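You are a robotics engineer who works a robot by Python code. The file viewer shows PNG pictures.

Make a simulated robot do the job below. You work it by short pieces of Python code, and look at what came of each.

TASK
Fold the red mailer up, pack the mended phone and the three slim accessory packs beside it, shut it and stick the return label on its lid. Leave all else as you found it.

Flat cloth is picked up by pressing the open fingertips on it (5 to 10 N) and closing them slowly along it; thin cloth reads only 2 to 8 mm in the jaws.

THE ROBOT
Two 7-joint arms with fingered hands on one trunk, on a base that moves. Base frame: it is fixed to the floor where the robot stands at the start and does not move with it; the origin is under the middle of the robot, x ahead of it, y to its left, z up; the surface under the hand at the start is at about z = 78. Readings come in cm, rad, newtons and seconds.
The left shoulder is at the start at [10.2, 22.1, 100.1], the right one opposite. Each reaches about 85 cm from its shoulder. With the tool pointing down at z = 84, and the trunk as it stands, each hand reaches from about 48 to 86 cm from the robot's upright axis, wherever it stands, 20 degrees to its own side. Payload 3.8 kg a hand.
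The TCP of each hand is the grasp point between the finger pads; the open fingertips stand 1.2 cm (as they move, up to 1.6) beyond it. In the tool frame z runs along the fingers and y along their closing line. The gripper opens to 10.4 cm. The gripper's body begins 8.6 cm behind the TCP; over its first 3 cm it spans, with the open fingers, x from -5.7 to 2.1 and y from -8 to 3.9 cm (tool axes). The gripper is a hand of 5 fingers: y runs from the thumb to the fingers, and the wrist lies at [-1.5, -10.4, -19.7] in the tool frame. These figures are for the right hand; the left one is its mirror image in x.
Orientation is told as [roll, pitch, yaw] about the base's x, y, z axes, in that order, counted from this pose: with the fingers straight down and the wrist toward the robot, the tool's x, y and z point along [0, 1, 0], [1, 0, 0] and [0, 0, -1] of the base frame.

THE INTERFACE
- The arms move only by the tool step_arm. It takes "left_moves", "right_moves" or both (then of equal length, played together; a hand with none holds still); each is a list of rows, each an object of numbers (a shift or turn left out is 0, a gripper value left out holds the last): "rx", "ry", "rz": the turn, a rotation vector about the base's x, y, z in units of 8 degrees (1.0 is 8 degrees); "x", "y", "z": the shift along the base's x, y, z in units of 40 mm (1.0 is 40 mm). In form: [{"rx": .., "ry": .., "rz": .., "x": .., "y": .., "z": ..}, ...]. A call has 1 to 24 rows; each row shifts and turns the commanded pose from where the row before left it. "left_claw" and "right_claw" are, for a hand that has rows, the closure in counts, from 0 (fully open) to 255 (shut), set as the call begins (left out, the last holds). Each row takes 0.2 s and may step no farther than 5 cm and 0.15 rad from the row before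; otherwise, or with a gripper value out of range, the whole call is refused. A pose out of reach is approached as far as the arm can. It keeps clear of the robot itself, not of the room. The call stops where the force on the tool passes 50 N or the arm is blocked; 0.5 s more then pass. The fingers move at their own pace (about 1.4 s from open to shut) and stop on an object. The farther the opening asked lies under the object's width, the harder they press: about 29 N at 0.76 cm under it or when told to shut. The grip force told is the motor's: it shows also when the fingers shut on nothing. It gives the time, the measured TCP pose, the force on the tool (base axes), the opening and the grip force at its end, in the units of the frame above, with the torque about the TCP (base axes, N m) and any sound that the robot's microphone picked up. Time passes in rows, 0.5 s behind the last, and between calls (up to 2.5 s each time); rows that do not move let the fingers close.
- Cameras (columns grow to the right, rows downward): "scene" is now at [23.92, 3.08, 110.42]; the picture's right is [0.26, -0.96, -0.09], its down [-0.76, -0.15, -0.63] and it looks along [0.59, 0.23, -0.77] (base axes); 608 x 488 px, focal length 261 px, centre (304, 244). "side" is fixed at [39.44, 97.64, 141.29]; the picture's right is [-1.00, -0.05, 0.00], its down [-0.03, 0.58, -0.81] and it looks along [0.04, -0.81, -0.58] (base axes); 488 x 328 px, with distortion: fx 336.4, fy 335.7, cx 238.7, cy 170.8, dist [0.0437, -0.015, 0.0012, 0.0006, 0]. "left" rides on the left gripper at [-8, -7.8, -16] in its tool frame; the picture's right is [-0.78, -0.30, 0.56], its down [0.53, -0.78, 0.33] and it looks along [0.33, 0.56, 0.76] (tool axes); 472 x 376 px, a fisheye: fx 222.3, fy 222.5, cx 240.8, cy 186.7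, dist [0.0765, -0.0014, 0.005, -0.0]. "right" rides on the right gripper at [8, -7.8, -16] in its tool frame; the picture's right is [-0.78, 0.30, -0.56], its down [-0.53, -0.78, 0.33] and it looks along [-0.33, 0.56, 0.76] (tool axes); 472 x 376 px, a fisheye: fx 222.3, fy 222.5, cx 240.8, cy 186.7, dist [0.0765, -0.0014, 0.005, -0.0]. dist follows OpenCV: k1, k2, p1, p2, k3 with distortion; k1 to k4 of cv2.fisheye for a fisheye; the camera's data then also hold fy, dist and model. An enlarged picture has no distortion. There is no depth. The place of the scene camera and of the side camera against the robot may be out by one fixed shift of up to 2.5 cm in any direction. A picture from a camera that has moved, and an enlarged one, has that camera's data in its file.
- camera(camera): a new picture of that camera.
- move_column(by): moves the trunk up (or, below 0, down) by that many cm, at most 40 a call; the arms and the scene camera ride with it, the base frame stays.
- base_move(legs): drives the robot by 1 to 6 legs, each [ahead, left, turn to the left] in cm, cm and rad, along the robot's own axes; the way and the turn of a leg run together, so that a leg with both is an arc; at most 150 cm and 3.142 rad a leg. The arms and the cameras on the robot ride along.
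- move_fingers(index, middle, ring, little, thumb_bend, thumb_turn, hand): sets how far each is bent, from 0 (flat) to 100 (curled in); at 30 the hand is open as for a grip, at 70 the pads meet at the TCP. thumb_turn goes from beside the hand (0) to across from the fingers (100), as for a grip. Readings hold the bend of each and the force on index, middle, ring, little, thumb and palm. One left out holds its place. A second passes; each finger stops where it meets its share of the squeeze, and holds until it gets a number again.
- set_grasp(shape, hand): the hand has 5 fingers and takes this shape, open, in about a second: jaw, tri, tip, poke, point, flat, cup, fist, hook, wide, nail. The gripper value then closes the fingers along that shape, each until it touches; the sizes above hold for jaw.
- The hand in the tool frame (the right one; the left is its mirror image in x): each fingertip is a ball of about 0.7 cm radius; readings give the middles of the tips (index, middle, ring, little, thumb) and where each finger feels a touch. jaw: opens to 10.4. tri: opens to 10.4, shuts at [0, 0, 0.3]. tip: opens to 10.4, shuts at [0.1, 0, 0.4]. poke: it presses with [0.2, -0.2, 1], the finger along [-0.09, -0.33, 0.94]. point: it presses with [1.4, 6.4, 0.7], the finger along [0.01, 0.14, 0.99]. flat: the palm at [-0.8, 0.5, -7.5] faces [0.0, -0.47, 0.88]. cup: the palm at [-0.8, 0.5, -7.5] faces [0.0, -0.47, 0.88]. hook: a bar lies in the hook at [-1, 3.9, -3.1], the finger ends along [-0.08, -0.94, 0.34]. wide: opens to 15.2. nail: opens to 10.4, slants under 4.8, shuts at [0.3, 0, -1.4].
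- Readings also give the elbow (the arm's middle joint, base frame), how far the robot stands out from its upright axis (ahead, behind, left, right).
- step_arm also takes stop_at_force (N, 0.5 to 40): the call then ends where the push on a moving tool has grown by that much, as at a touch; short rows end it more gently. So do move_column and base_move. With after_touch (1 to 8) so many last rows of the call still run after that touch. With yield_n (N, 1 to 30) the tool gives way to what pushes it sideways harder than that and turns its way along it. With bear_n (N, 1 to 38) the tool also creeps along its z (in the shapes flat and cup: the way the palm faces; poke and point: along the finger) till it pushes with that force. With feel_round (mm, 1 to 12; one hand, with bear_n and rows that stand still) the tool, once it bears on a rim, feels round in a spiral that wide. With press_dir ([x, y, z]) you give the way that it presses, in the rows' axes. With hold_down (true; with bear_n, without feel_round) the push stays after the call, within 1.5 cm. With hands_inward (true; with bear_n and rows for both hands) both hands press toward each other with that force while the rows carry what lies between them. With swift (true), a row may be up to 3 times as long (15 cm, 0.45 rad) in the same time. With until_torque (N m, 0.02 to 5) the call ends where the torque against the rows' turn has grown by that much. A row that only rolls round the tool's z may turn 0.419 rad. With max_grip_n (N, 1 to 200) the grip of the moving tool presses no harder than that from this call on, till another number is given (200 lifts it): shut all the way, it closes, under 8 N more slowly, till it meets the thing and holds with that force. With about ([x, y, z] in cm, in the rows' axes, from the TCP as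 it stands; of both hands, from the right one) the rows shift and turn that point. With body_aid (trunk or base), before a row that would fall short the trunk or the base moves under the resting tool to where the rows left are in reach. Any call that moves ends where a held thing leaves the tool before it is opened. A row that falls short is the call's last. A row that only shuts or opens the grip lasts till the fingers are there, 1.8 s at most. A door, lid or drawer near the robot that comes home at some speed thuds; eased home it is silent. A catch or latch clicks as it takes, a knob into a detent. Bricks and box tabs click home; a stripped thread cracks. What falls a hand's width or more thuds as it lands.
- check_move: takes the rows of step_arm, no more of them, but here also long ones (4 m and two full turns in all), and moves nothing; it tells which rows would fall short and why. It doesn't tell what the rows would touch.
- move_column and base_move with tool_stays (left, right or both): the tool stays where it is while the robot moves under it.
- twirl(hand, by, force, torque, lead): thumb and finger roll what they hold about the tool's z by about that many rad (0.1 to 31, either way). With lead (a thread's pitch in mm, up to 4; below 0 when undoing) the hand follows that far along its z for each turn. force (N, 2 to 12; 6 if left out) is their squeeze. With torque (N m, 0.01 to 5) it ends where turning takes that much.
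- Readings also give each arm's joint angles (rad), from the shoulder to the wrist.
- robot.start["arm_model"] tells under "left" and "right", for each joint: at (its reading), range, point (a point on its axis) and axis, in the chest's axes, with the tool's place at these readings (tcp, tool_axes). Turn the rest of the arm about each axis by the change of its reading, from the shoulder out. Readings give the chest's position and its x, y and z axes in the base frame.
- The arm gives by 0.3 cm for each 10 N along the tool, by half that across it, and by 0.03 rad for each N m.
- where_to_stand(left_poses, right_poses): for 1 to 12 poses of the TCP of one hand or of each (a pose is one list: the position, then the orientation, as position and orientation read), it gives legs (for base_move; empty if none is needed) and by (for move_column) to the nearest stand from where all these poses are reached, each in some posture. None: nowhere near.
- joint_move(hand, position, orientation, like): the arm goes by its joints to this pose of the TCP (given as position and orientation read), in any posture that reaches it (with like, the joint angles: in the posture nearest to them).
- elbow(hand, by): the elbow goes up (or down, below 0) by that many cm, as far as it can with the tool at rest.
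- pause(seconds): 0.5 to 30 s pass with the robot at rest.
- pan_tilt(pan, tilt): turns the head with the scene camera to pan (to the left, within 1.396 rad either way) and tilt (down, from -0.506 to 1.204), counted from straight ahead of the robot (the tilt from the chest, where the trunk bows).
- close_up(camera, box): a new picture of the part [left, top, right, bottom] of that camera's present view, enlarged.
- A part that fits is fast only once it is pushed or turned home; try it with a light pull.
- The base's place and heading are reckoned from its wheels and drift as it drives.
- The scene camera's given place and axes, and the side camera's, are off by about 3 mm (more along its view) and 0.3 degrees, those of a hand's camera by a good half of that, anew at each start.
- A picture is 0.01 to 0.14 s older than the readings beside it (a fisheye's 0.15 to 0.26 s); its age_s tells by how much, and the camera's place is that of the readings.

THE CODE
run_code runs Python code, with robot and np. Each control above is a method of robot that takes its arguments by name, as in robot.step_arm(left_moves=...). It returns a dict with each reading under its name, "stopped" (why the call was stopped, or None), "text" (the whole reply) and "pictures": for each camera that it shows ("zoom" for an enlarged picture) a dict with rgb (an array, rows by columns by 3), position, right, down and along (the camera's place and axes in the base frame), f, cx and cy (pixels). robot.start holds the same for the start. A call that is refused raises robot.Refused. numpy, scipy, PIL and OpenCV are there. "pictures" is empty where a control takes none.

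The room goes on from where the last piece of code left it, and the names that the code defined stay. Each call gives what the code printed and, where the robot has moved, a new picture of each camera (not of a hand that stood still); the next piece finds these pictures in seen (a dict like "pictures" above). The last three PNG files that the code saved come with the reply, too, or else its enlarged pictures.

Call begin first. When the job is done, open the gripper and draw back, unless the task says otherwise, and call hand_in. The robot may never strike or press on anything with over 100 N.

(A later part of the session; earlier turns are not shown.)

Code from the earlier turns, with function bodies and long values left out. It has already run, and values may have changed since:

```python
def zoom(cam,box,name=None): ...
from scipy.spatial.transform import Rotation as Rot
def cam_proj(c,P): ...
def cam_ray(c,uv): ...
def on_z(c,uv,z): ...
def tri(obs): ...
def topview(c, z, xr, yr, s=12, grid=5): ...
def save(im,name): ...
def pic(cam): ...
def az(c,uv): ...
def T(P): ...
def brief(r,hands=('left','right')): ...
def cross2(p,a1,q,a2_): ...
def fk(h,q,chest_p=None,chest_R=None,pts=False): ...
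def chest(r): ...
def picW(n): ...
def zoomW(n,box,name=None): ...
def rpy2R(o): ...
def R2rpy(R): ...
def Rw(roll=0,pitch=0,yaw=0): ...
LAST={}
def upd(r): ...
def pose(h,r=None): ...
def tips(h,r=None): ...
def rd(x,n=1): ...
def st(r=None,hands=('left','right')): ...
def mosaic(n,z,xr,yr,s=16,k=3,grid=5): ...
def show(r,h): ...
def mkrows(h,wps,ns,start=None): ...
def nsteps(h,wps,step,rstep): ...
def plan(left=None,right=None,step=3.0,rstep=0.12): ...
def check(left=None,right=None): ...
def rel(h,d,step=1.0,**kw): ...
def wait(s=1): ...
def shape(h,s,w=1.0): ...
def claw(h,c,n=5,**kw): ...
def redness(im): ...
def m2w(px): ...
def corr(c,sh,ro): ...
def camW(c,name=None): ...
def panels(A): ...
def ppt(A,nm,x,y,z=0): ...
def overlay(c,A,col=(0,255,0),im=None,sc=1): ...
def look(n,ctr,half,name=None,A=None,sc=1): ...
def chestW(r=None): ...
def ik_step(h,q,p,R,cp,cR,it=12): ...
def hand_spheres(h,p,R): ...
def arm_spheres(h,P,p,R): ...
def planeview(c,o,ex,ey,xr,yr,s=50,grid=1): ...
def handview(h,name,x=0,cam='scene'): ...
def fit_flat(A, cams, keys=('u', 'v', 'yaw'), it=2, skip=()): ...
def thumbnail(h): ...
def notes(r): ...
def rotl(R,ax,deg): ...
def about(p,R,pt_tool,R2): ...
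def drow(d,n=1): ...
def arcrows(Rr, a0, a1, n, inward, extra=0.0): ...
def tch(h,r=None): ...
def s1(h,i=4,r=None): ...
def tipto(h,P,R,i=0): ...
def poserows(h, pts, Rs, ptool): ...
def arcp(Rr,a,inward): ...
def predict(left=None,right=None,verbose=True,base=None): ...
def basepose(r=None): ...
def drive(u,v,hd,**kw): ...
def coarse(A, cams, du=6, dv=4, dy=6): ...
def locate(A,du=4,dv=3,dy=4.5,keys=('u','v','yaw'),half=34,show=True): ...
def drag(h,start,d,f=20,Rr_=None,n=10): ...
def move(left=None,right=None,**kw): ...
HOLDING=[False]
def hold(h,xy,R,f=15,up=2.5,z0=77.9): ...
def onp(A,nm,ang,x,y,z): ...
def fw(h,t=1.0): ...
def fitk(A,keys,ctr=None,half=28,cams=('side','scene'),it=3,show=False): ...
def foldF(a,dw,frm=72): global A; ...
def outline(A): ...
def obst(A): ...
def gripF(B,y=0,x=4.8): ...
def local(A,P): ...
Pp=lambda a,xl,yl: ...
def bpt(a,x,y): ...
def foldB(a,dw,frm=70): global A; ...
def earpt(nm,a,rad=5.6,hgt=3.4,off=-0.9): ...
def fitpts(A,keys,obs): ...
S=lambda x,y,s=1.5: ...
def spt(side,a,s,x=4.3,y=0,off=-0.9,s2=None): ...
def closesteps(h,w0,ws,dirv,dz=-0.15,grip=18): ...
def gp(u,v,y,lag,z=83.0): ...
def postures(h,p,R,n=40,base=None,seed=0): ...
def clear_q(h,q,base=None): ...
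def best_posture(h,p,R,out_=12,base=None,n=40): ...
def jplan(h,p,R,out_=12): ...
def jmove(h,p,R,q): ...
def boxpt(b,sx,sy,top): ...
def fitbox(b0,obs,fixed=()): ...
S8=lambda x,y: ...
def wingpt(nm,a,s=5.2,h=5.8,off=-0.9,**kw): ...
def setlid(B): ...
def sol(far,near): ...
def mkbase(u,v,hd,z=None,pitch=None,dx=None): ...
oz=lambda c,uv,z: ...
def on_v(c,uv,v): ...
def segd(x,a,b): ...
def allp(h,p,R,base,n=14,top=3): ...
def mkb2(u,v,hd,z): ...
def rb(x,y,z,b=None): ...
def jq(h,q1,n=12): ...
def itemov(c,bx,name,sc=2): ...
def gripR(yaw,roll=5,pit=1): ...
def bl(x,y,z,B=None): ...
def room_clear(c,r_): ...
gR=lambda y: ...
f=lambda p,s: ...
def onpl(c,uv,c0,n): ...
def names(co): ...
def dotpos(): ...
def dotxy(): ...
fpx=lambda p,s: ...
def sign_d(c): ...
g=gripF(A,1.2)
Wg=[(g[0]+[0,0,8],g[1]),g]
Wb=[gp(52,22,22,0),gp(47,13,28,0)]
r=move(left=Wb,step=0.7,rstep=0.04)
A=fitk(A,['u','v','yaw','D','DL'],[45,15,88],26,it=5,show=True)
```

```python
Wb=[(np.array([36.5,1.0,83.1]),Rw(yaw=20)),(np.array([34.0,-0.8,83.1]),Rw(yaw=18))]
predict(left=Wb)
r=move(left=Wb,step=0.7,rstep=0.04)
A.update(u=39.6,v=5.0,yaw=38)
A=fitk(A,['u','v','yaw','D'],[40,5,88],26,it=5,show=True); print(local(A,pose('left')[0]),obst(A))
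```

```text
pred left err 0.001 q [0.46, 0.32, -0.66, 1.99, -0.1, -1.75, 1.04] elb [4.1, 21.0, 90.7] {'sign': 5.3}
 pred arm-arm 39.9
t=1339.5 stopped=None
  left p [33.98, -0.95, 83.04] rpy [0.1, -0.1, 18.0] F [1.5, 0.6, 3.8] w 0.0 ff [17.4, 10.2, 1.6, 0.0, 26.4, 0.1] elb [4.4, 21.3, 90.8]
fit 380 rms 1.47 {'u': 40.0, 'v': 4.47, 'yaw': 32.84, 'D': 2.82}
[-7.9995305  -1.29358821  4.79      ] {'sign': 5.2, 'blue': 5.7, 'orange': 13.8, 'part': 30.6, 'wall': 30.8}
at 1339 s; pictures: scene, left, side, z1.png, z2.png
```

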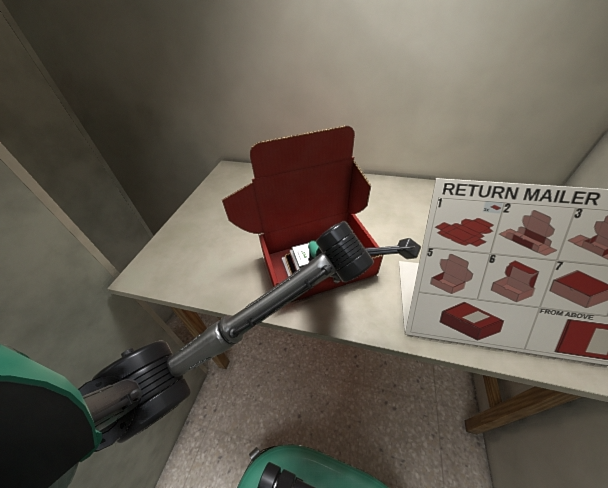

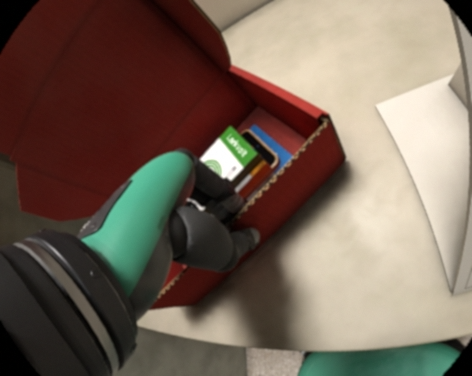

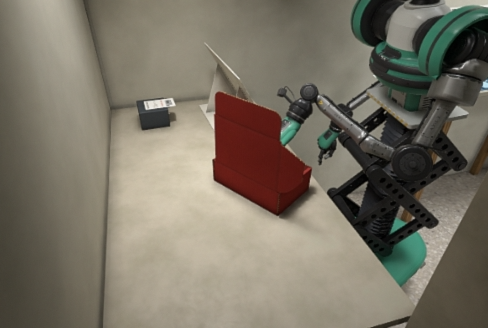

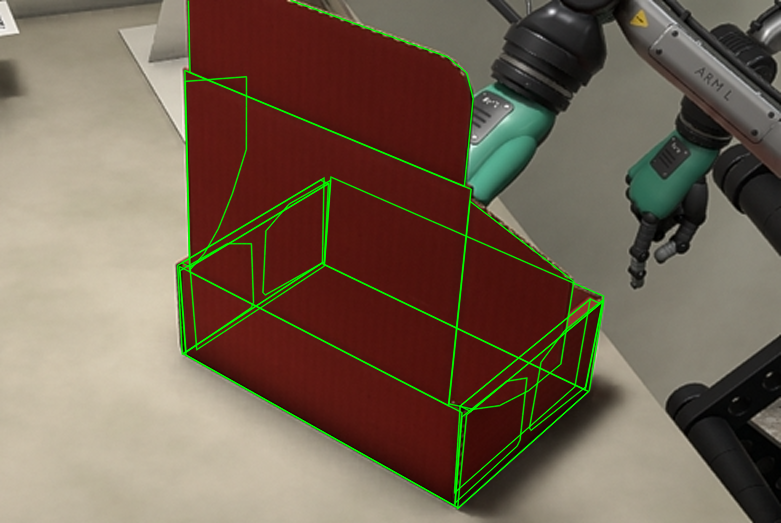

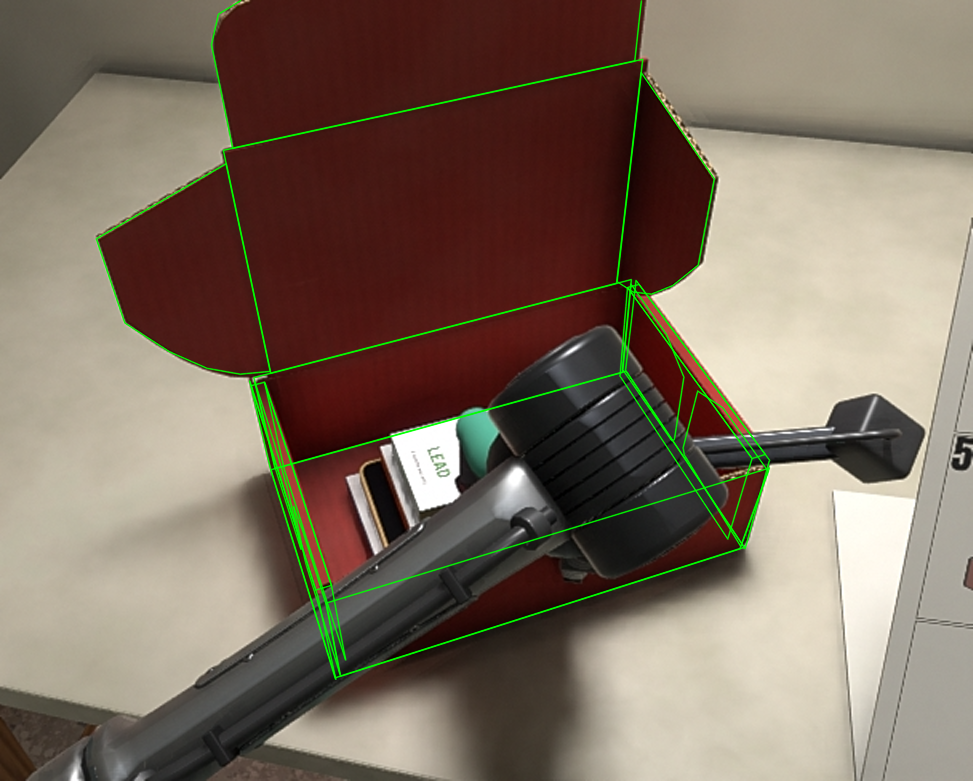

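```python
HOLDING[0]=False
r=claw('left',200,5,max_grip_n=200)
p,R=pose('left'); setlid(A)
r=move(left=[(p+[0,0,6.5],R),(np.array([30,8,91]),Rw(yaw=0)),(np.array([28,22,91]),Rw(0,-10,-25))],step=2)
drive(-25,-5,-5,tool_stays='left'); print(LAST['left_joint angles'])
shape('right','jaw',0); shape('left','point',2)
A=fitk(A,['u','v','yaw','D'],[40,5,88],26,it=4)
w=(np.array([20,-12,90.]),Rw(0,0,20))
o=best_posture('right',*w); print(rd(o[1],2),rd(o[2]),o[3])
for qm in [(0.0,0.3,-0.8,2.0,-0.3,-1.35,0.8),(0.1,0.3,-0.4,2.2,-0.1,-1.7,0.4)]: jq('right',qm)
```

```text
t=1346.4 stopped=None
  left p [27.97, 21.94, 90.77] rpy [-0.4, -9.8, -25.0] F [-0.4, 0.7, 0.2] w 2.16 ff [0.0, 0.1, 0.1, 0.0, 0.1, 0.0] elb [-13.6, 35.1, 96.2]
t=1349.5 stopped=None
  left p [27.99, 22.07, 90.82] rpy [-0.4, -9.7, -25.0] F [-0.0, -0.3, 0.3] w 2.16 ff [0.1, 0.2, 0.1, 0.1, 0.0, 0.0] elb [-13.7, 38.2, 97.7]
  right p [-17.67, -32.3, 55.72] rpy [-6.4, 23.8, 0.4] F [-0.2, 0.3, 0.5] w 0.0 ff [0.1, 0.0, 0.0, 0.0, 0.0, 0.1] elb [-44.5, -32.3, 99.0]
base [-24.8, -5.6, -4.5]
[0.133, 0.853, 0.11, 2.035, 0.991, -1.145, -0.054]
fit 372 rms 1.79 {'u': 39.99, 'v': 4.42, 'yaw': 32.84, 'D': 1.58}
[0.69, 0.49, -0.77, 2.14, 0.48, -1.55, 0.57] [-6.8, -40.8, 95.2] {'part': np.float64(57.649985412400255), 'wall': np.float64(59.96510157954453), 'table': np.float64(18.204093976183483), 'sign': np.float64(11.26834284493544), 'rwall': np.float64(14.411313504204454), 'prn': np.float64(44.206379973993194), 'lid': np.float64(24.40474774246593), 'tray': np.float64(31.475364570151427)}
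 min {'part': 52.6, 'wall': 71.4, 'table': 9.6, 'sign': 13.6, 'rwall': 21.2, 'prn': 53.1, 'lid': 36.1, 'tray': 29.0}
 path [[-18.0, -32.0, 56.0], [-9.0, -25.0, 57.0], [-2.0, -19.0, 60.0], [4.0, -14.0, 64.0], [8.0, -11.0, 68.0]]  elb [[-45.0, -32.0, 99.0], [-41.0, -33.0, 94.0], [-35.0, -33.0, 91.0], [-30.0, -33.0, 89.0], [-24.0, -34.0, 88.0]]
 min {'part': 64.0, 'wall': 65.3, 'table': 6.9, 'sign': 9.9, 'rwall': 20.0, 'prn': 42.7, 'lid': 33.6, 'tray': 31.7}
 path [[-18.0, -32.0, 56.0], [-7.0, -30.0, 59.0], [2.0, -27.0, 64.0], [9.0, -26.0, 72.0], [14.0, -25.0, 80.0]]  elb [[-45.0, -32.0, 99.0], [-40.0, -33.0, 94.0], [-34.0, -34.0, 90.0], [-27.0, -34.0, 89.0], [-20.0, -35.0, 88.0]]
at 1354 s; pictures: scene, right, left, side, 1193_zoom.png, 1195_zoom.png
```

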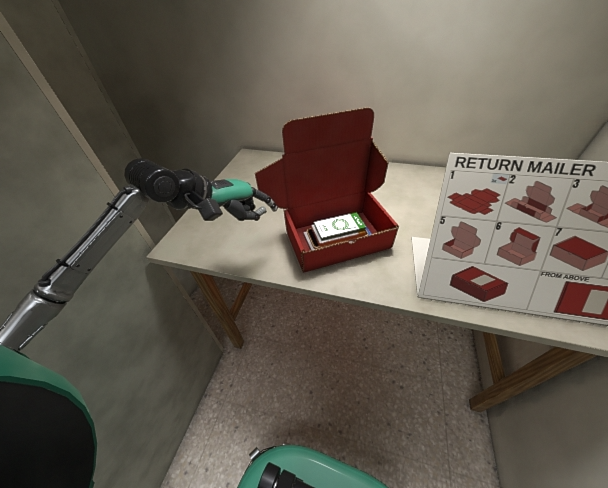

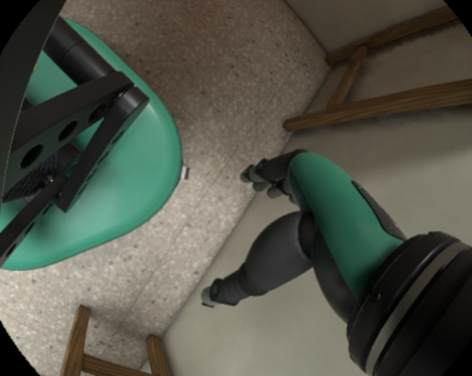

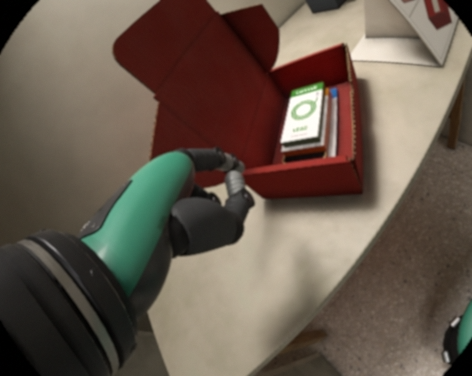

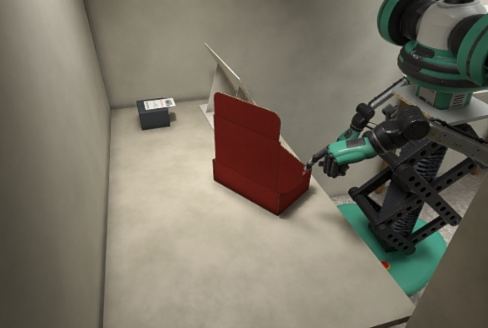

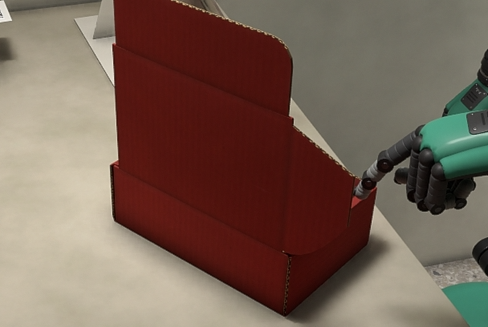

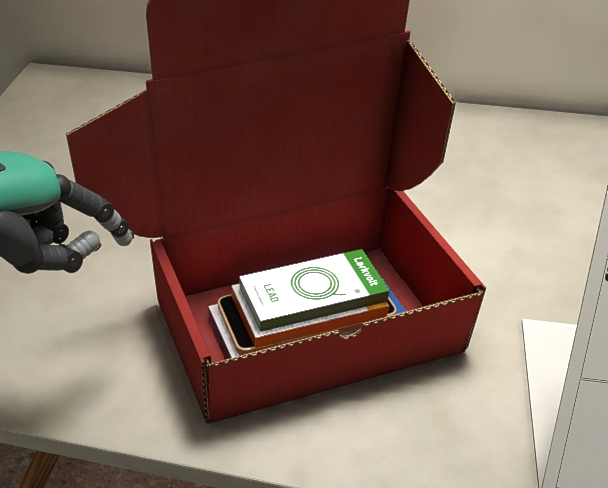

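```python
def jq2(h,q0,q1,n=12):
    mn=99; pts=[]
    for t in np.linspace(0,1,n+1):
        q=np.array(q0)+(np.array(q1)-np.array(q0))*t; p,R=fk(h,q,*chestW()); 
        T_=[p+R@np.array(x) for x in ([0,7,0.5],[-3,7,0],[0,-6.5,0.3])]
        mn=min(mn,min(min(v for k,v in room_clear(c,0.8).items()) for c in T_)); pts.append(p)
    print('tips clear %.1f'%mn,rd(pts[::3],0))
qa=(-0.05,0.3,-0.45,2.4,-0.1,-1.85,0.4); qb=(0.55,0.45,-0.7,2.35,0.4,-1.7,0.5)
jq2('right',LAST['right_joint angles'],qa); jq2('right',qa,qb); jq('right',qa);
```

```text
tips clear 9.6 [[-18.0, -32.0, 56.0], [-8.0, -29.0, 60.0], [-1.0, -25.0, 66.0], [3.0, -23.0, 73.0], [5.0, -22.0, 80.0]]
tips clear 6.5 [[5.0, -22.0, 80.0], [9.0, -19.0, 83.0], [12.0, -16.0, 86.0], [13.0, -14.0, 89.0], [15.0, -12.0, 92.0]]
 min {'part': 61.9, 'wall': 72.7, 'table': 12.8, 'sign': 15.9, 'rwall': 20.4, 'prn': 50.3, 'lid': 38.9, 'tray': 35.6}
 path [[-18.0, -32.0, 56.0], [-8.0, -29.0, 60.0], [-1.0, -25.0, 66.0], [3.0, -23.0, 73.0], [5.0, -22.0, 80.0]]  elb [[-45.0, -32.0, 99.0], [-41.0, -33.0, 95.0], [-36.0, -33.0, 91.0], [-30.0, -34.0, 89.0], [-25.0, -35.0, 88.0]]
at 1354 s; pictures: none, as the robot has not moved
```

```python
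for q in (qa,qb):
    p,R=jq('right',q); r=jmove('right',p,R,q)
    assert np.abs(np.array(r['right_joint angles'])-q).max()<0.4
gr=gripF(A,-1.2)
Wr=[(gr[0]+[-3,-2,9],gr[1]),(gr[0]+[0,0,6],gr[1]),gr]
predict(right=Wr)
yb=A['yaw']
RL=lambda rel_,pit: Rw(0,pit,yb-rel_)
WLa=[tipto('left',wingpt('DL',0)+bl(-5,6,0)-bl(0,0,0),RL(70,-30)),tipto('left',wingpt('DL',0)+bl(1.2,5,0)-bl(0,0,0),RL(88,-38)),tipto('left',wingpt('DL',-12),RL(88,-38))]
WLp=[tipto('left',wingpt('DL',a,D=d)+[0,0,-0.4],RL(rl,pt)) for a,d,rl,pt in [(3,2,88,-38),(18,5,86,-37),(33,8,84,-36),(48,8,82,-35),(63,7,80,-34),(78,6,78,-33),(92,5,77,-32)]]
setlid(None); predict(left=WLa+WLp); check(left=WLa+WLp);
```

```text
min {'part': 61.9, 'wall': 72.7, 'table': 12.8, 'sign': 15.9, 'rwall': 20.4, 'prn': 50.3, 'lid': 38.9, 'tray': 35.6}
 path [[-18.0, -32.0, 56.0], [-8.0, -29.0, 60.0], [-1.0, -25.0, 66.0], [3.0, -23.0, 73.0], [5.0, -22.0, 80.0]]  elb [[-45.0, -32.0, 99.0], [-41.0, -33.0, 95.0], [-36.0, -33.0, 91.0], [-30.0, -34.0, 89.0], [-25.0, -35.0, 88.0]]
t=1358.5 stopped=None
  right p [5.59, -21.97, 80.45] rpy [-8.7, 16.3, -3.5] F [-0.2, -0.3, 0.2] w 9.72 ff [0.0, 0.0, 0.0, 0.1, 0.0, 0.0] elb [-25.0, -34.2, 88.2]
  q [-0.054, 0.293, -0.445, 2.402, -0.101, -1.847, 0.393]
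 min {'part': 57.7, 'wall': 65.5, 'table': 14.2, 'sign': 16.3, 'rwall': 15.6, 'prn': 48.2, 'lid': 29.7, 'tray': 35.4}
 path [[6.0, -22.0, 81.0], [9.0, -19.0, 83.0], [12.0, -16.0, 86.0], [13.0, -14.0, 89.0], [15.0, -12.0, 92.0]]  elb [[-25.0, -35.0, 88.0], [-21.0, -36.0, 88.0], [-17.0, -37.0, 89.0], [-13.0, -38.0, 91.0], [-10.0, -40.0, 93.0]]
t=1360.5 stopped=None
  right p [14.54, -11.84, 91.89] rpy [-1.7, -0.6, 22.7] F [0.2, 0.2, 0.1] w 9.72 ff [0.0, 0.1, 0.0, 0.2, 0.0, 0.1] elb [-9.9, -39.2, 92.9]
  q [0.538, 0.436, -0.691, 2.349, 0.384, -1.709, 0.487]
 pred right err 0.000 q [0.89, -0.02, -0.83, 1.27, 0.44, -1.19, 0.18] elb [-0.1, -26.5, 97.0] {'sign': 9.7}
 pred arm-arm 11.4
 pred left err 0.002 q [0.18, 0.74, 0.07, 1.67, 1.62, -0.85, -0.94] elb [-12.7, 36.0, 95.3] {'part': -1.7}
 pred arm-arm 25.9
every row is in reach
left fingertips at the last pose, as now bent (base frame): [[28.7, 26.0, 91.1], [21.6, 32.0, 92.3], [21.7, 33.6, 92.6], [22.1, 34.8, 92.9], [24.8, 27.4, 91.7]]
at 1361 s; pictures: scene, right, side
```

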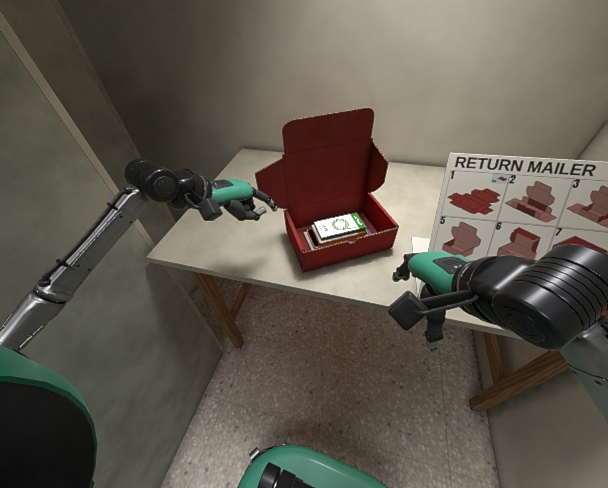

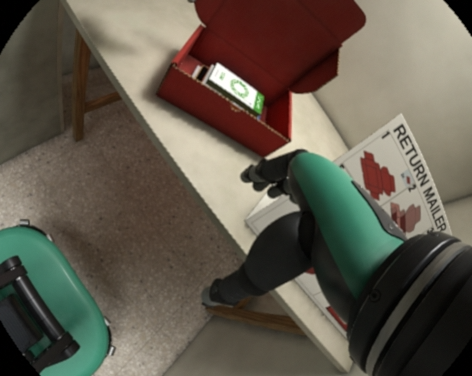

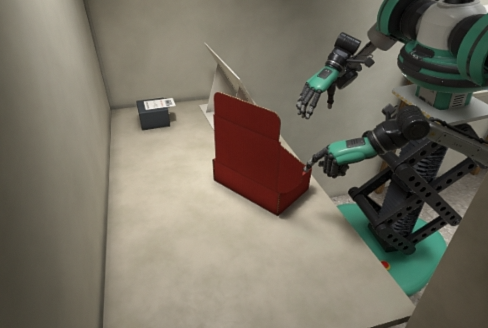

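```python
def trace(h,W,base=None,q=None):
    cp,cR=base or chestW(); q=np.array(LAST[h+'_joint angles']) if q is None else q; p,R=pose(h)
    for p1,R1 in W:
        w=Rot.from_matrix(R1@R.T).as_rotvec()
        for k in range(1,7):
            q,e,P=ik_step(h,q,p+(p1-p)*k/6,Rot.from_rotvec(w*k/6).as_matrix()@R,cp,cR)
        p,R=p1,R1; mn=clear_q(h,q,base)[0]
        print(rd(p),'e%.2f'%e,'elb',rd(P[3],0),'wr',rd(P[5],0),rd(q,1),{k:round(float(v),1) for k,v in mn.items() if v<8})
def mkWL(r0,pit0):
    WLa=[tipto('left',wingpt('DL',0)+bl(-3,4.5,0)-bl(0,0,0),RL(65,-25)),tipto('left',wingpt('DL',0)+bl(1.3,3.5,0)-bl(0,0,0),RL(r0,pit0)),tipto('left',wingpt('DL',-10),RL(r0,pit0))]
    WLp=[tipto('left',wingpt('DL',a,D=d)+[0,0,-0.4],RL(r0-i*1.0,pit0)) for i,(a,d) in enumerate([(3,2),(18,5),(33,8),(48,8),(63,7),(78,6),(92,5)])]
    return WLa,WLp
WLa,WLp=mkWL(78,-30)
trace('left',WLa+WLp[::3]); print()
trace('left',WLa+WLp[::3],base=mkbase(-23,-13,-3,117))
```

```text
[29.7, 29.1, 89.2] e0.00 elb [-17.0, 37.0, 96.0] wr [15.0, 40.0, 103.0] [-0.0, 0.8, 0.4, 1.8, 1.4, -0.9, -0.7] {}
[35.0, 31.2, 88.7] e0.00 elb [-9.0, 36.0, 97.0] wr [23.0, 46.0, 101.0] [0.4, 0.8, 0.2, 1.3, 1.7, -1.2, -1.2] {'part': 2.6}
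[36.7, 27.8, 88.7] e0.00 elb [-7.0, 35.0, 97.0] wr [24.0, 42.0, 101.0] [0.4, 0.7, 0.1, 1.3, 1.6, -1.1, -1.1] {'part': 6.0}
[35.6, 27.4, 88.4] e0.00 elb [-9.0, 35.0, 96.0] wr [23.0, 42.0, 100.0] [0.4, 0.7, 0.1, 1.4, 1.6, -1.1, -1.1] {'part': 6.4}
[32.1, 23.9, 87.9] e0.00 elb [-13.0, 36.0, 95.0] wr [19.0, 38.0, 100.0] [0.1, 0.7, 0.2, 1.7, 1.6, -1.0, -0.9] {}
[32.4, 20.0, 88.0] e0.00 elb [-14.0, 35.0, 94.0] wr [19.0, 33.0, 100.0] [0.1, 0.7, 0.1, 1.8, 1.4, -0.9, -0.8] {}

[29.7, 29.1, 89.2] e0.00 elb [-16.0, 31.0, 97.0] wr [15.0, 40.0, 103.0] [0.0, 0.8, 0.4, 1.6, 1.6, -1.1, -0.9] {}
[35.0, 31.2, 88.7] e0.00 elb [-6.0, 30.0, 100.0] wr [23.0, 46.0, 101.0] [0.5, 0.8, 0.2, 1.0, 1.7, -1.3, -1.3] {'part': 2.6}
[36.7, 27.8, 88.7] e0.00 elb [-6.0, 29.0, 99.0] wr [24.0, 42.0, 101.0] [0.5, 0.8, 0.1, 1.1, 1.7, -1.2, -1.3] {'part': 6.0}
[35.6, 27.4, 88.4] e0.00 elb [-7.0, 29.0, 98.0] wr [23.0, 42.0, 100.0] [0.5, 0.8, 0.2, 1.2, 1.7, -1.2, -1.3] {'part': 6.4}
[32.1, 23.9, 87.9] e0.00 elb [-12.0, 29.0, 96.0] wr [19.0, 38.0, 100.0] [0.2, 0.7, 0.3, 1.5, 1.7, -1.1, -1.1] {}
[32.4, 20.0, 88.0] e0.00 elb [-14.0, 28.0, 95.0] wr [19.0, 33.0, 100.0] [0.1, 0.7, 0.2, 1.6, 1.6, -1.0, -1.0] {}
at 1361 s; pictures: none, as the robot has not moved
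```

```python
setlid(A)
r=move(right=Wr[:2],step=2,right_claw=175); wait(0.5)
r=move(right=gr,step=0.8,stop_at_force=3); assert not r['stopped']
r=claw('right',255,8,max_grip_n=28); st(r,('right',))
r=upd(robot.step_arm(right_moves=[{}]*8,bear_n=10,hold_down=True)); st(r,('right',)); notes(r)
A=fitk(A,['u','v','yaw','D','DL'],[40,5,88],26,it=4,show=True)
```

```text
t=1366.4 stopped=None
  right p [32.87, 1.32, 89.28] rpy [0.2, 0.1, 33.0] F [-0.8, 0.3, 0.4] w 3.37 ff [0.1, 0.0, 0.1, 0.0, 0.1, 0.0] elb [2.2, -27.8, 100.0]
t=1369.7 stopped=None
  right p [32.68, 1.15, 82.94] rpy [-0.4, -0.2, 32.9] F [-0.2, -0.2, 0.9] w 3.37 ff [0.0, 0.0, 0.0, 0.0, 0.0, 0.0] elb [0.8, -28.3, 97.8]
t=1372.5 stopped=None
  right p [32.65, 1.18, 82.91] rpy [-0.4, -0.2, 33.3] F [-0.6, 1.4, -0.7] w 0.0 ff [11.7, 8.9, 2.7, 1.8, 25.4, 0.1] elb [0.8, -28.3, 97.8]
t=1374.2 stopped=None
  right p [32.71, 1.24, 82.87] rpy [-0.5, -0.6, 33.2] F [-2.3, -1.5, 10.1] w 0.0 ff [12.4, 9.5, 2.8, 2.0, 28.6, 0.0] elb [0.8, -28.1, 97.9]
fit 305 rms 1.37 {'u': 40.06, 'v': 4.19, 'yaw': 30.17, 'D': 1.85, 'DL': 2.77}
at 1374 s; pictures: scene, right, side, z1.png, z2.png
```

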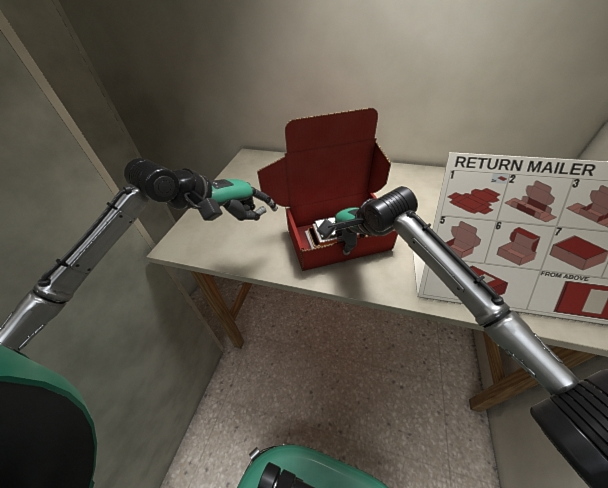

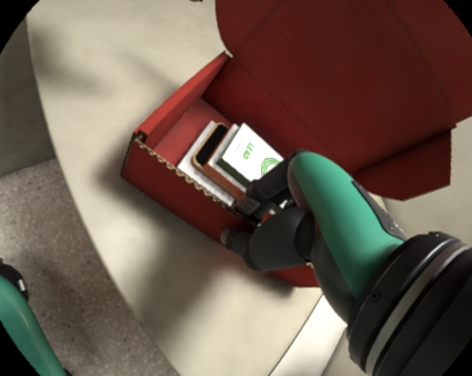

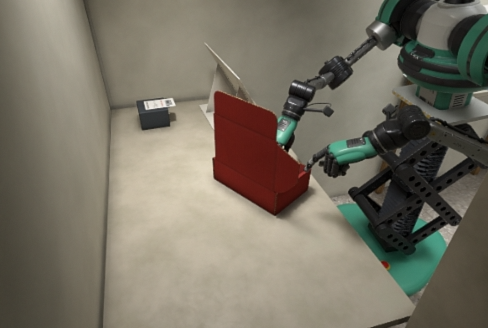

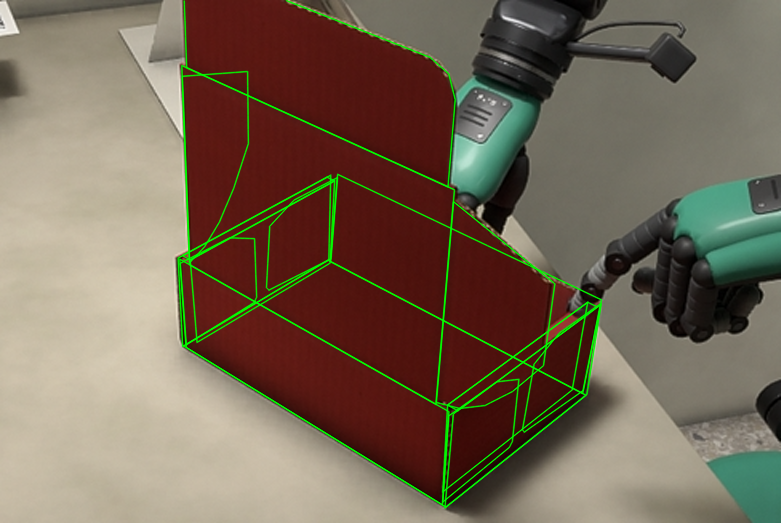

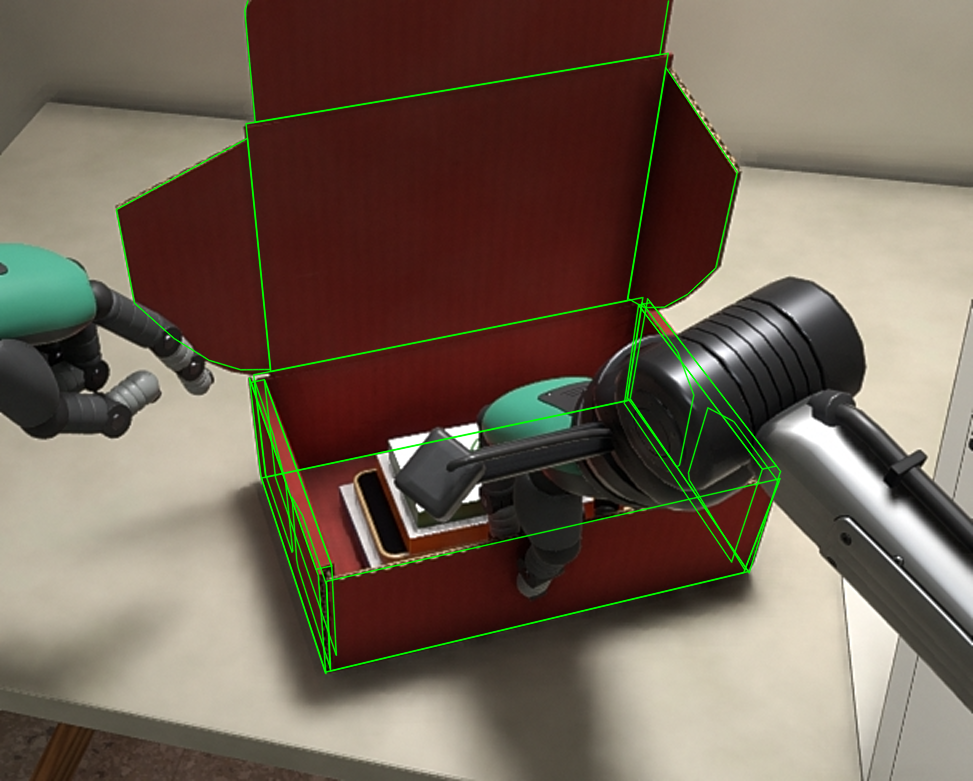

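```python
yb=A['yaw']; setlid(None)
def mkWL(r0,pit0):
    d=lambda x,y: bl(x,y,0)-bl(0,0,0)
    WLa=[tipto('left',wingpt('DL',0)+d(-4,3.2),RL(62,-25)),tipto('left',wingpt('DL',0)+d(1.0,2.8),RL(r0-4,pit0)),tipto('left',wingpt('DL',-8),RL(r0,pit0))]
    WLp=[tipto('left',wingpt('DL',a,D=dd)+[0,0,-0.4],RL(r0-i*1.0,pit0)) for i,(a,dd) in enumerate([(3,2),(18,5),(33,8),(48,8),(63,7),(78,6),(92,5)])]
    return WLa,WLp
WLa,WLp=mkWL(78,-30)
predict(left=WLa+WLp)
r=move(left=WLa,step=0.8,rstep=0.06,stop_at_force=3); print(rd(tips('left')[0]),tch('left'))
look('side',wingpt('DL',0),13,'a.png',A,sc=2);
look('scene',wingpt('DL',0),14,'b.png',A,sc=1.6);
```

```text
pred left err 0.002 q [0.2, 0.71, 0.08, 1.69, 1.5, -0.87, -0.84] elb [-12.4, 35.3, 94.9] {'part': 3.9}
 pred arm-arm 14.7
t=1381.7 stopped=None
  left p [37.74, 27.54, 88.74] rpy [0.3, -30.2, -48.0] F [0.9, -0.3, 0.3] w 0.0 ff [0.1, 0.1, 0.1, 0.0, 0.1, 0.0] elb [-5.9, 34.7, 97.3]
[40.3, 22.6, 91.9] [(0, [-0.61, 0.15, 0.38]), (1, [0.92, -0.19, 0.35]), (2, [2.46, -0.69, -0.01]), (4, [0.17, -0.29, 0.22])]
at 1382 s; pictures: scene, left, side, a.png, b.png
```

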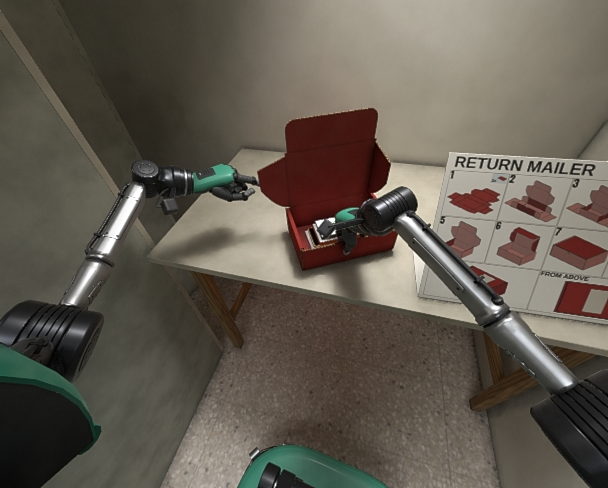

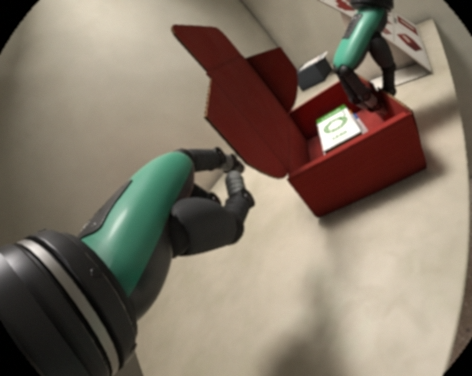

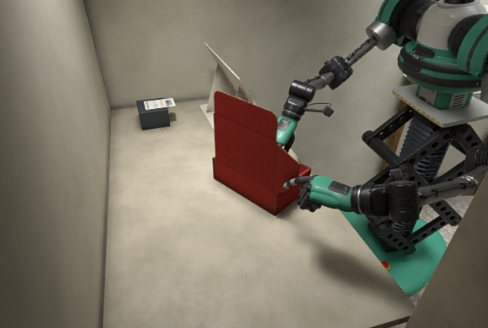

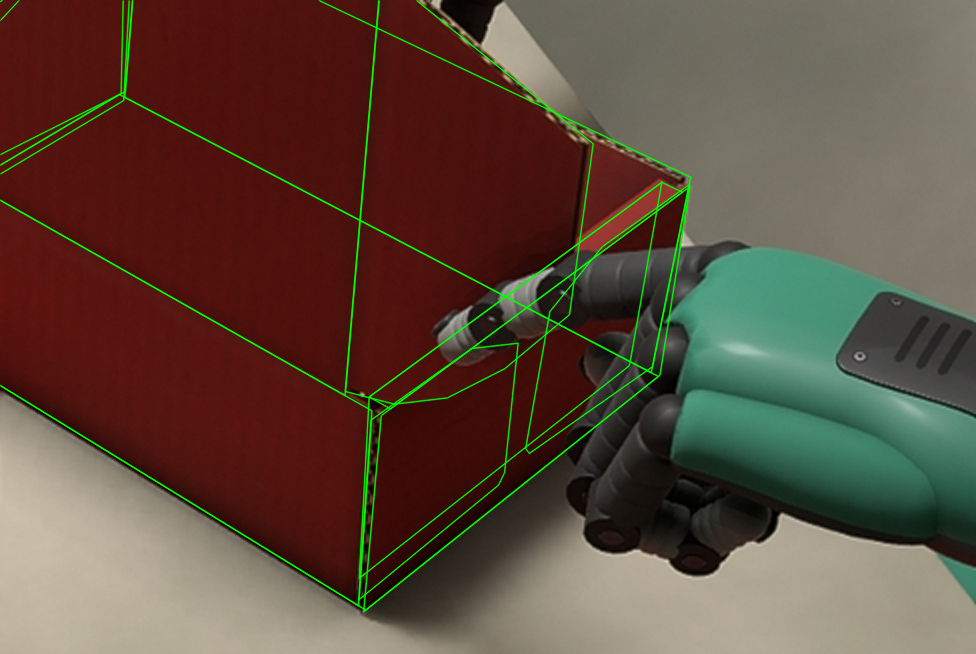

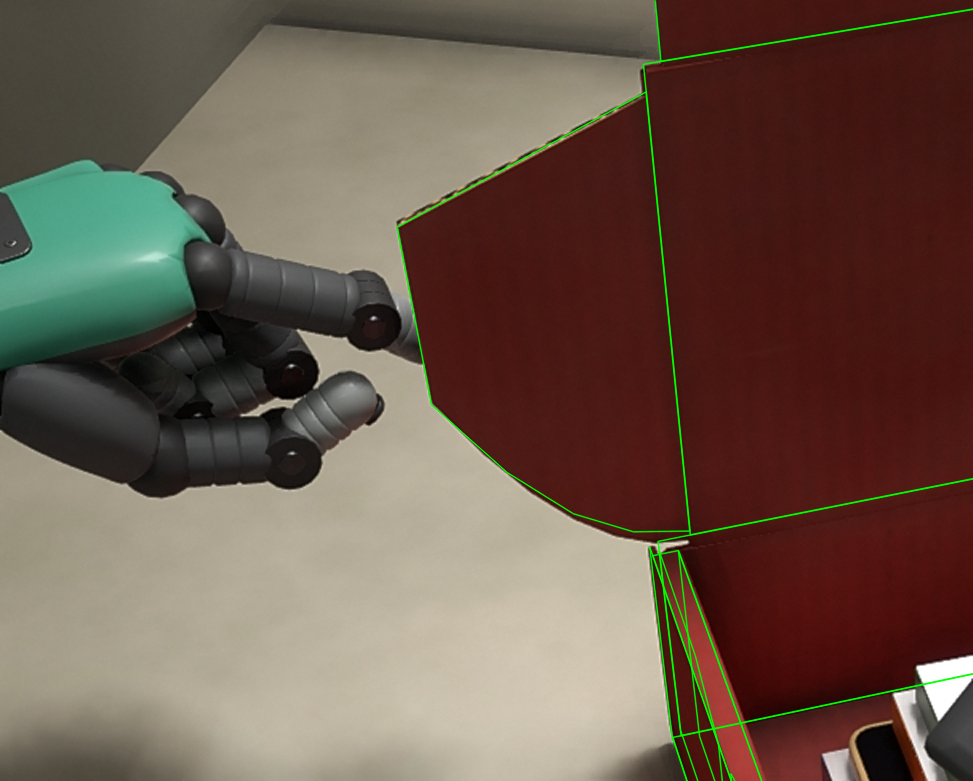

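```python
r=move(left=WLp[:4],step=0.6,rstep=0.05,stop_at_force=7); print(rd(tips('left')[0]))
B=fitk(dict(A,D=9,DL=45),['D','DL'],bl(7,9,94),18,show=True)
```

```text
t=1384.6 stopped=None
  left p [33.38, 24.21, 87.9] rpy [-0.5, -29.9, -44.2] F [1.3, 2.3, -0.9] w 0.0 ff [3.0, 0.0, 0.0, 0.1, 0.0, 0.1] elb [-11.5, 35.1, 95.1]
[36.3, 19.4, 90.9]
fit 204 rms 1.73 {'D': 10.42, 'DL': 40.95}
at 1385 s; pictures: scene, left, side, z1.png, z2.png
```

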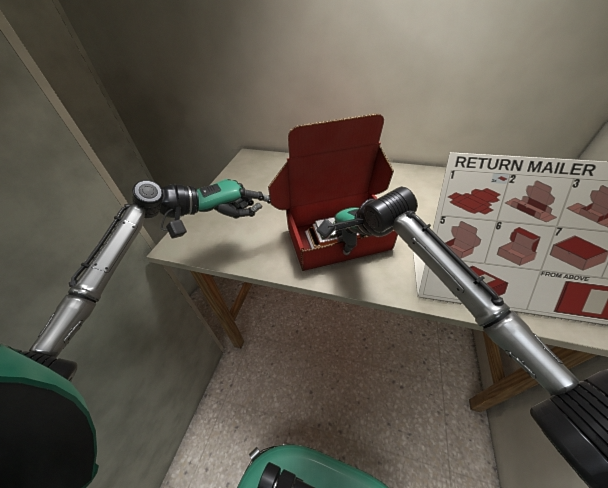

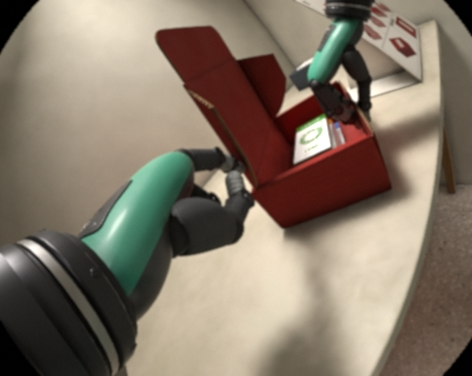

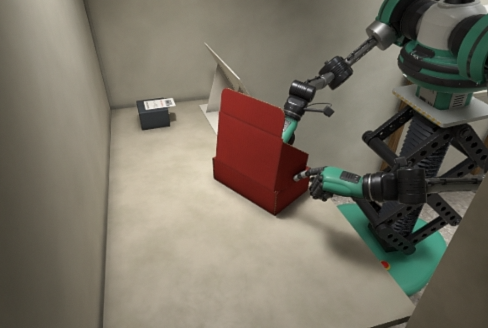

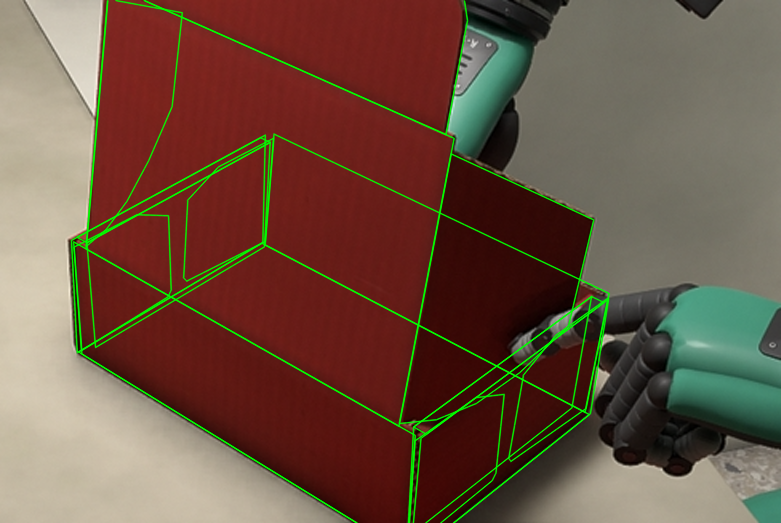

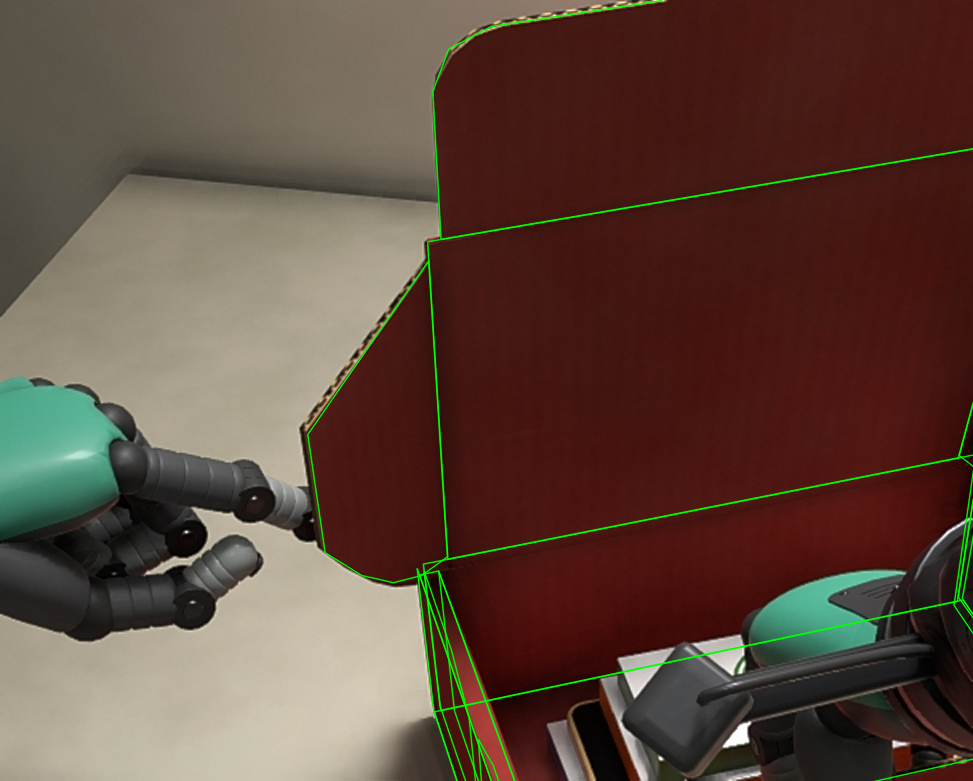

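```python
r=move(left=WLp[4:],step=0.6,rstep=0.05,stop_at_force=7); print(rd(tips('left')[0]))
assert not r['stopped']
RLe=WLp[-1][1]
r=move(left=tipto('left',wingpt('DL',104,D=4)+[0,0,-0.3],RLe),step=0.6); print(rd(tips('left')[0]))
B=fitk(dict(A,D=4,DL=102),['u','v','yaw','D','DL'],bl(7,5,92),20,it=4,show=True)
```

```text
t=1387.1 stopped=None
  left p [33.21, 20.1, 88.02] rpy [0.1, -30.1, -42.3] F [-0.7, 1.5, 1.1] w 9.59 ff [1.8, 0.1, 0.0, 0.0, 0.1, 0.0] elb [-12.5, 34.2, 94.1]
[36.2, 15.4, 91.1]
t=1388.0 stopped=None
  left p [33.67, 19.06, 88.15] rpy [-0.1, -29.9, -41.9] F [-1.3, 1.7, 0.2] w 0.02 ff [1.8, 0.1, 0.1, 0.1, 0.0, 0.1] elb [-11.8, 34.1, 94.3]
[36.8, 14.4, 91.3]
fit 249 rms 1.48 {'u': 40.1, 'v': 4.2, 'yaw': 30.23, 'D': 6.38, 'DL': 104.08}
at 1388 s; pictures: scene, left, side, z1.png, z2.png
```

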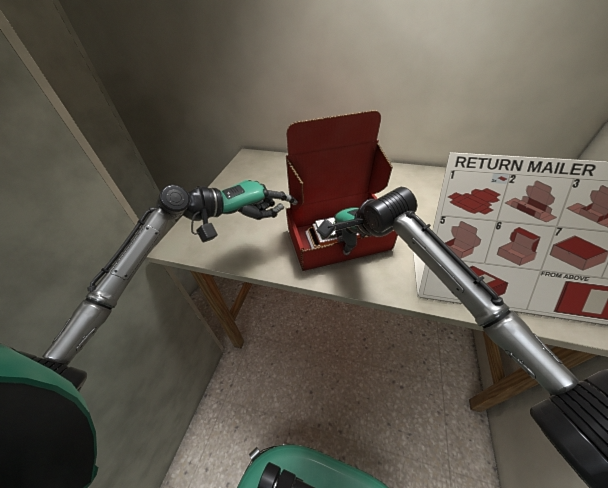

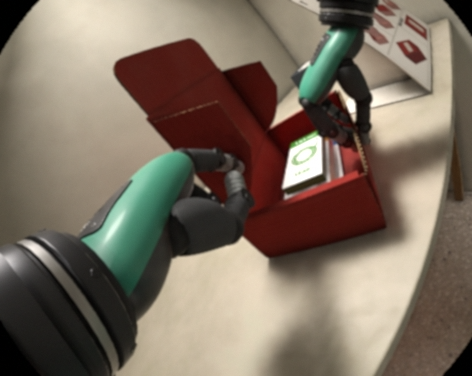

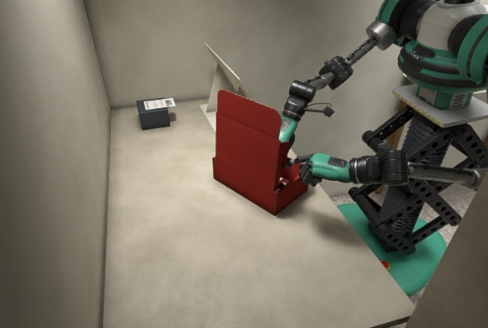

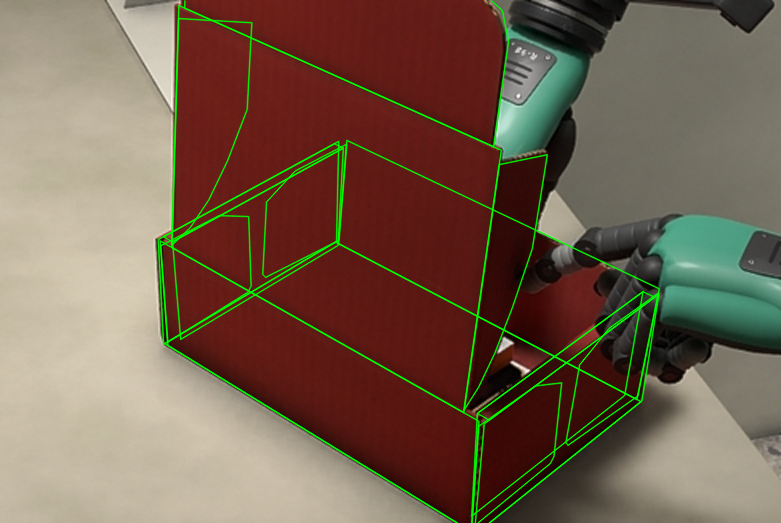

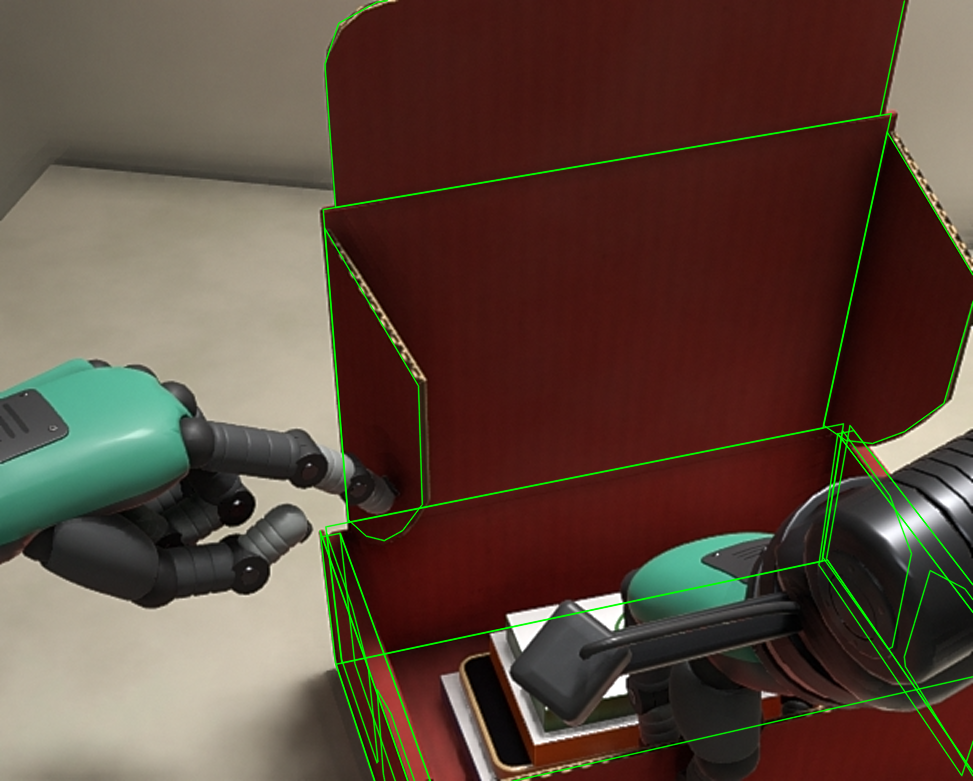

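```python
r=move(left=tipto('left',wingpt('DL',106.5,D=4)+[0,0,-0.3],RLe),step=0.6)
wait(20)
r=move(left=[tipto('left',wingpt('DL',a,D=4)+[0,0,-0.3],RLe) for a in (90,75,60)]+[tipto('left',wingpt('DL',60,D=4)+(bl(-1,3,0)-bl(0,0,0)),RLe)],step=0.8)
A=fitk(dict(A,D=3,DL=83),['u','v','yaw','D','DL','DR'],bl(5,0,92),22,it=4,show=True)
```

```text
t=1388.7 stopped=None
  left p [33.84, 19.02, 88.44] rpy [-0.1, -29.9, -41.9] F [-1.1, 2.5, -0.6] w 9.62 ff [2.0, 0.0, 0.0, 0.1, 0.0, 0.0] elb [-11.5, 34.1, 94.4]
t=1411.4 stopped=None
  left p [30.48, 25.06, 88.23] rpy [-0.1, -29.9, -41.9] F [0.1, 0.5, 0.1] w 9.58 ff [0.0, 0.0, 0.0, 0.0, 0.1, 0.0] elb [-14.7, 36.0, 94.7]
fit 297 rms 1.85 {'u': 40.14, 'v': 4.15, 'yaw': 29.8, 'D': 2.6, 'DL': 83.07, 'DR': 82.8}
at 1411 s; pictures: scene, left, side, z1.png, z2.png
```

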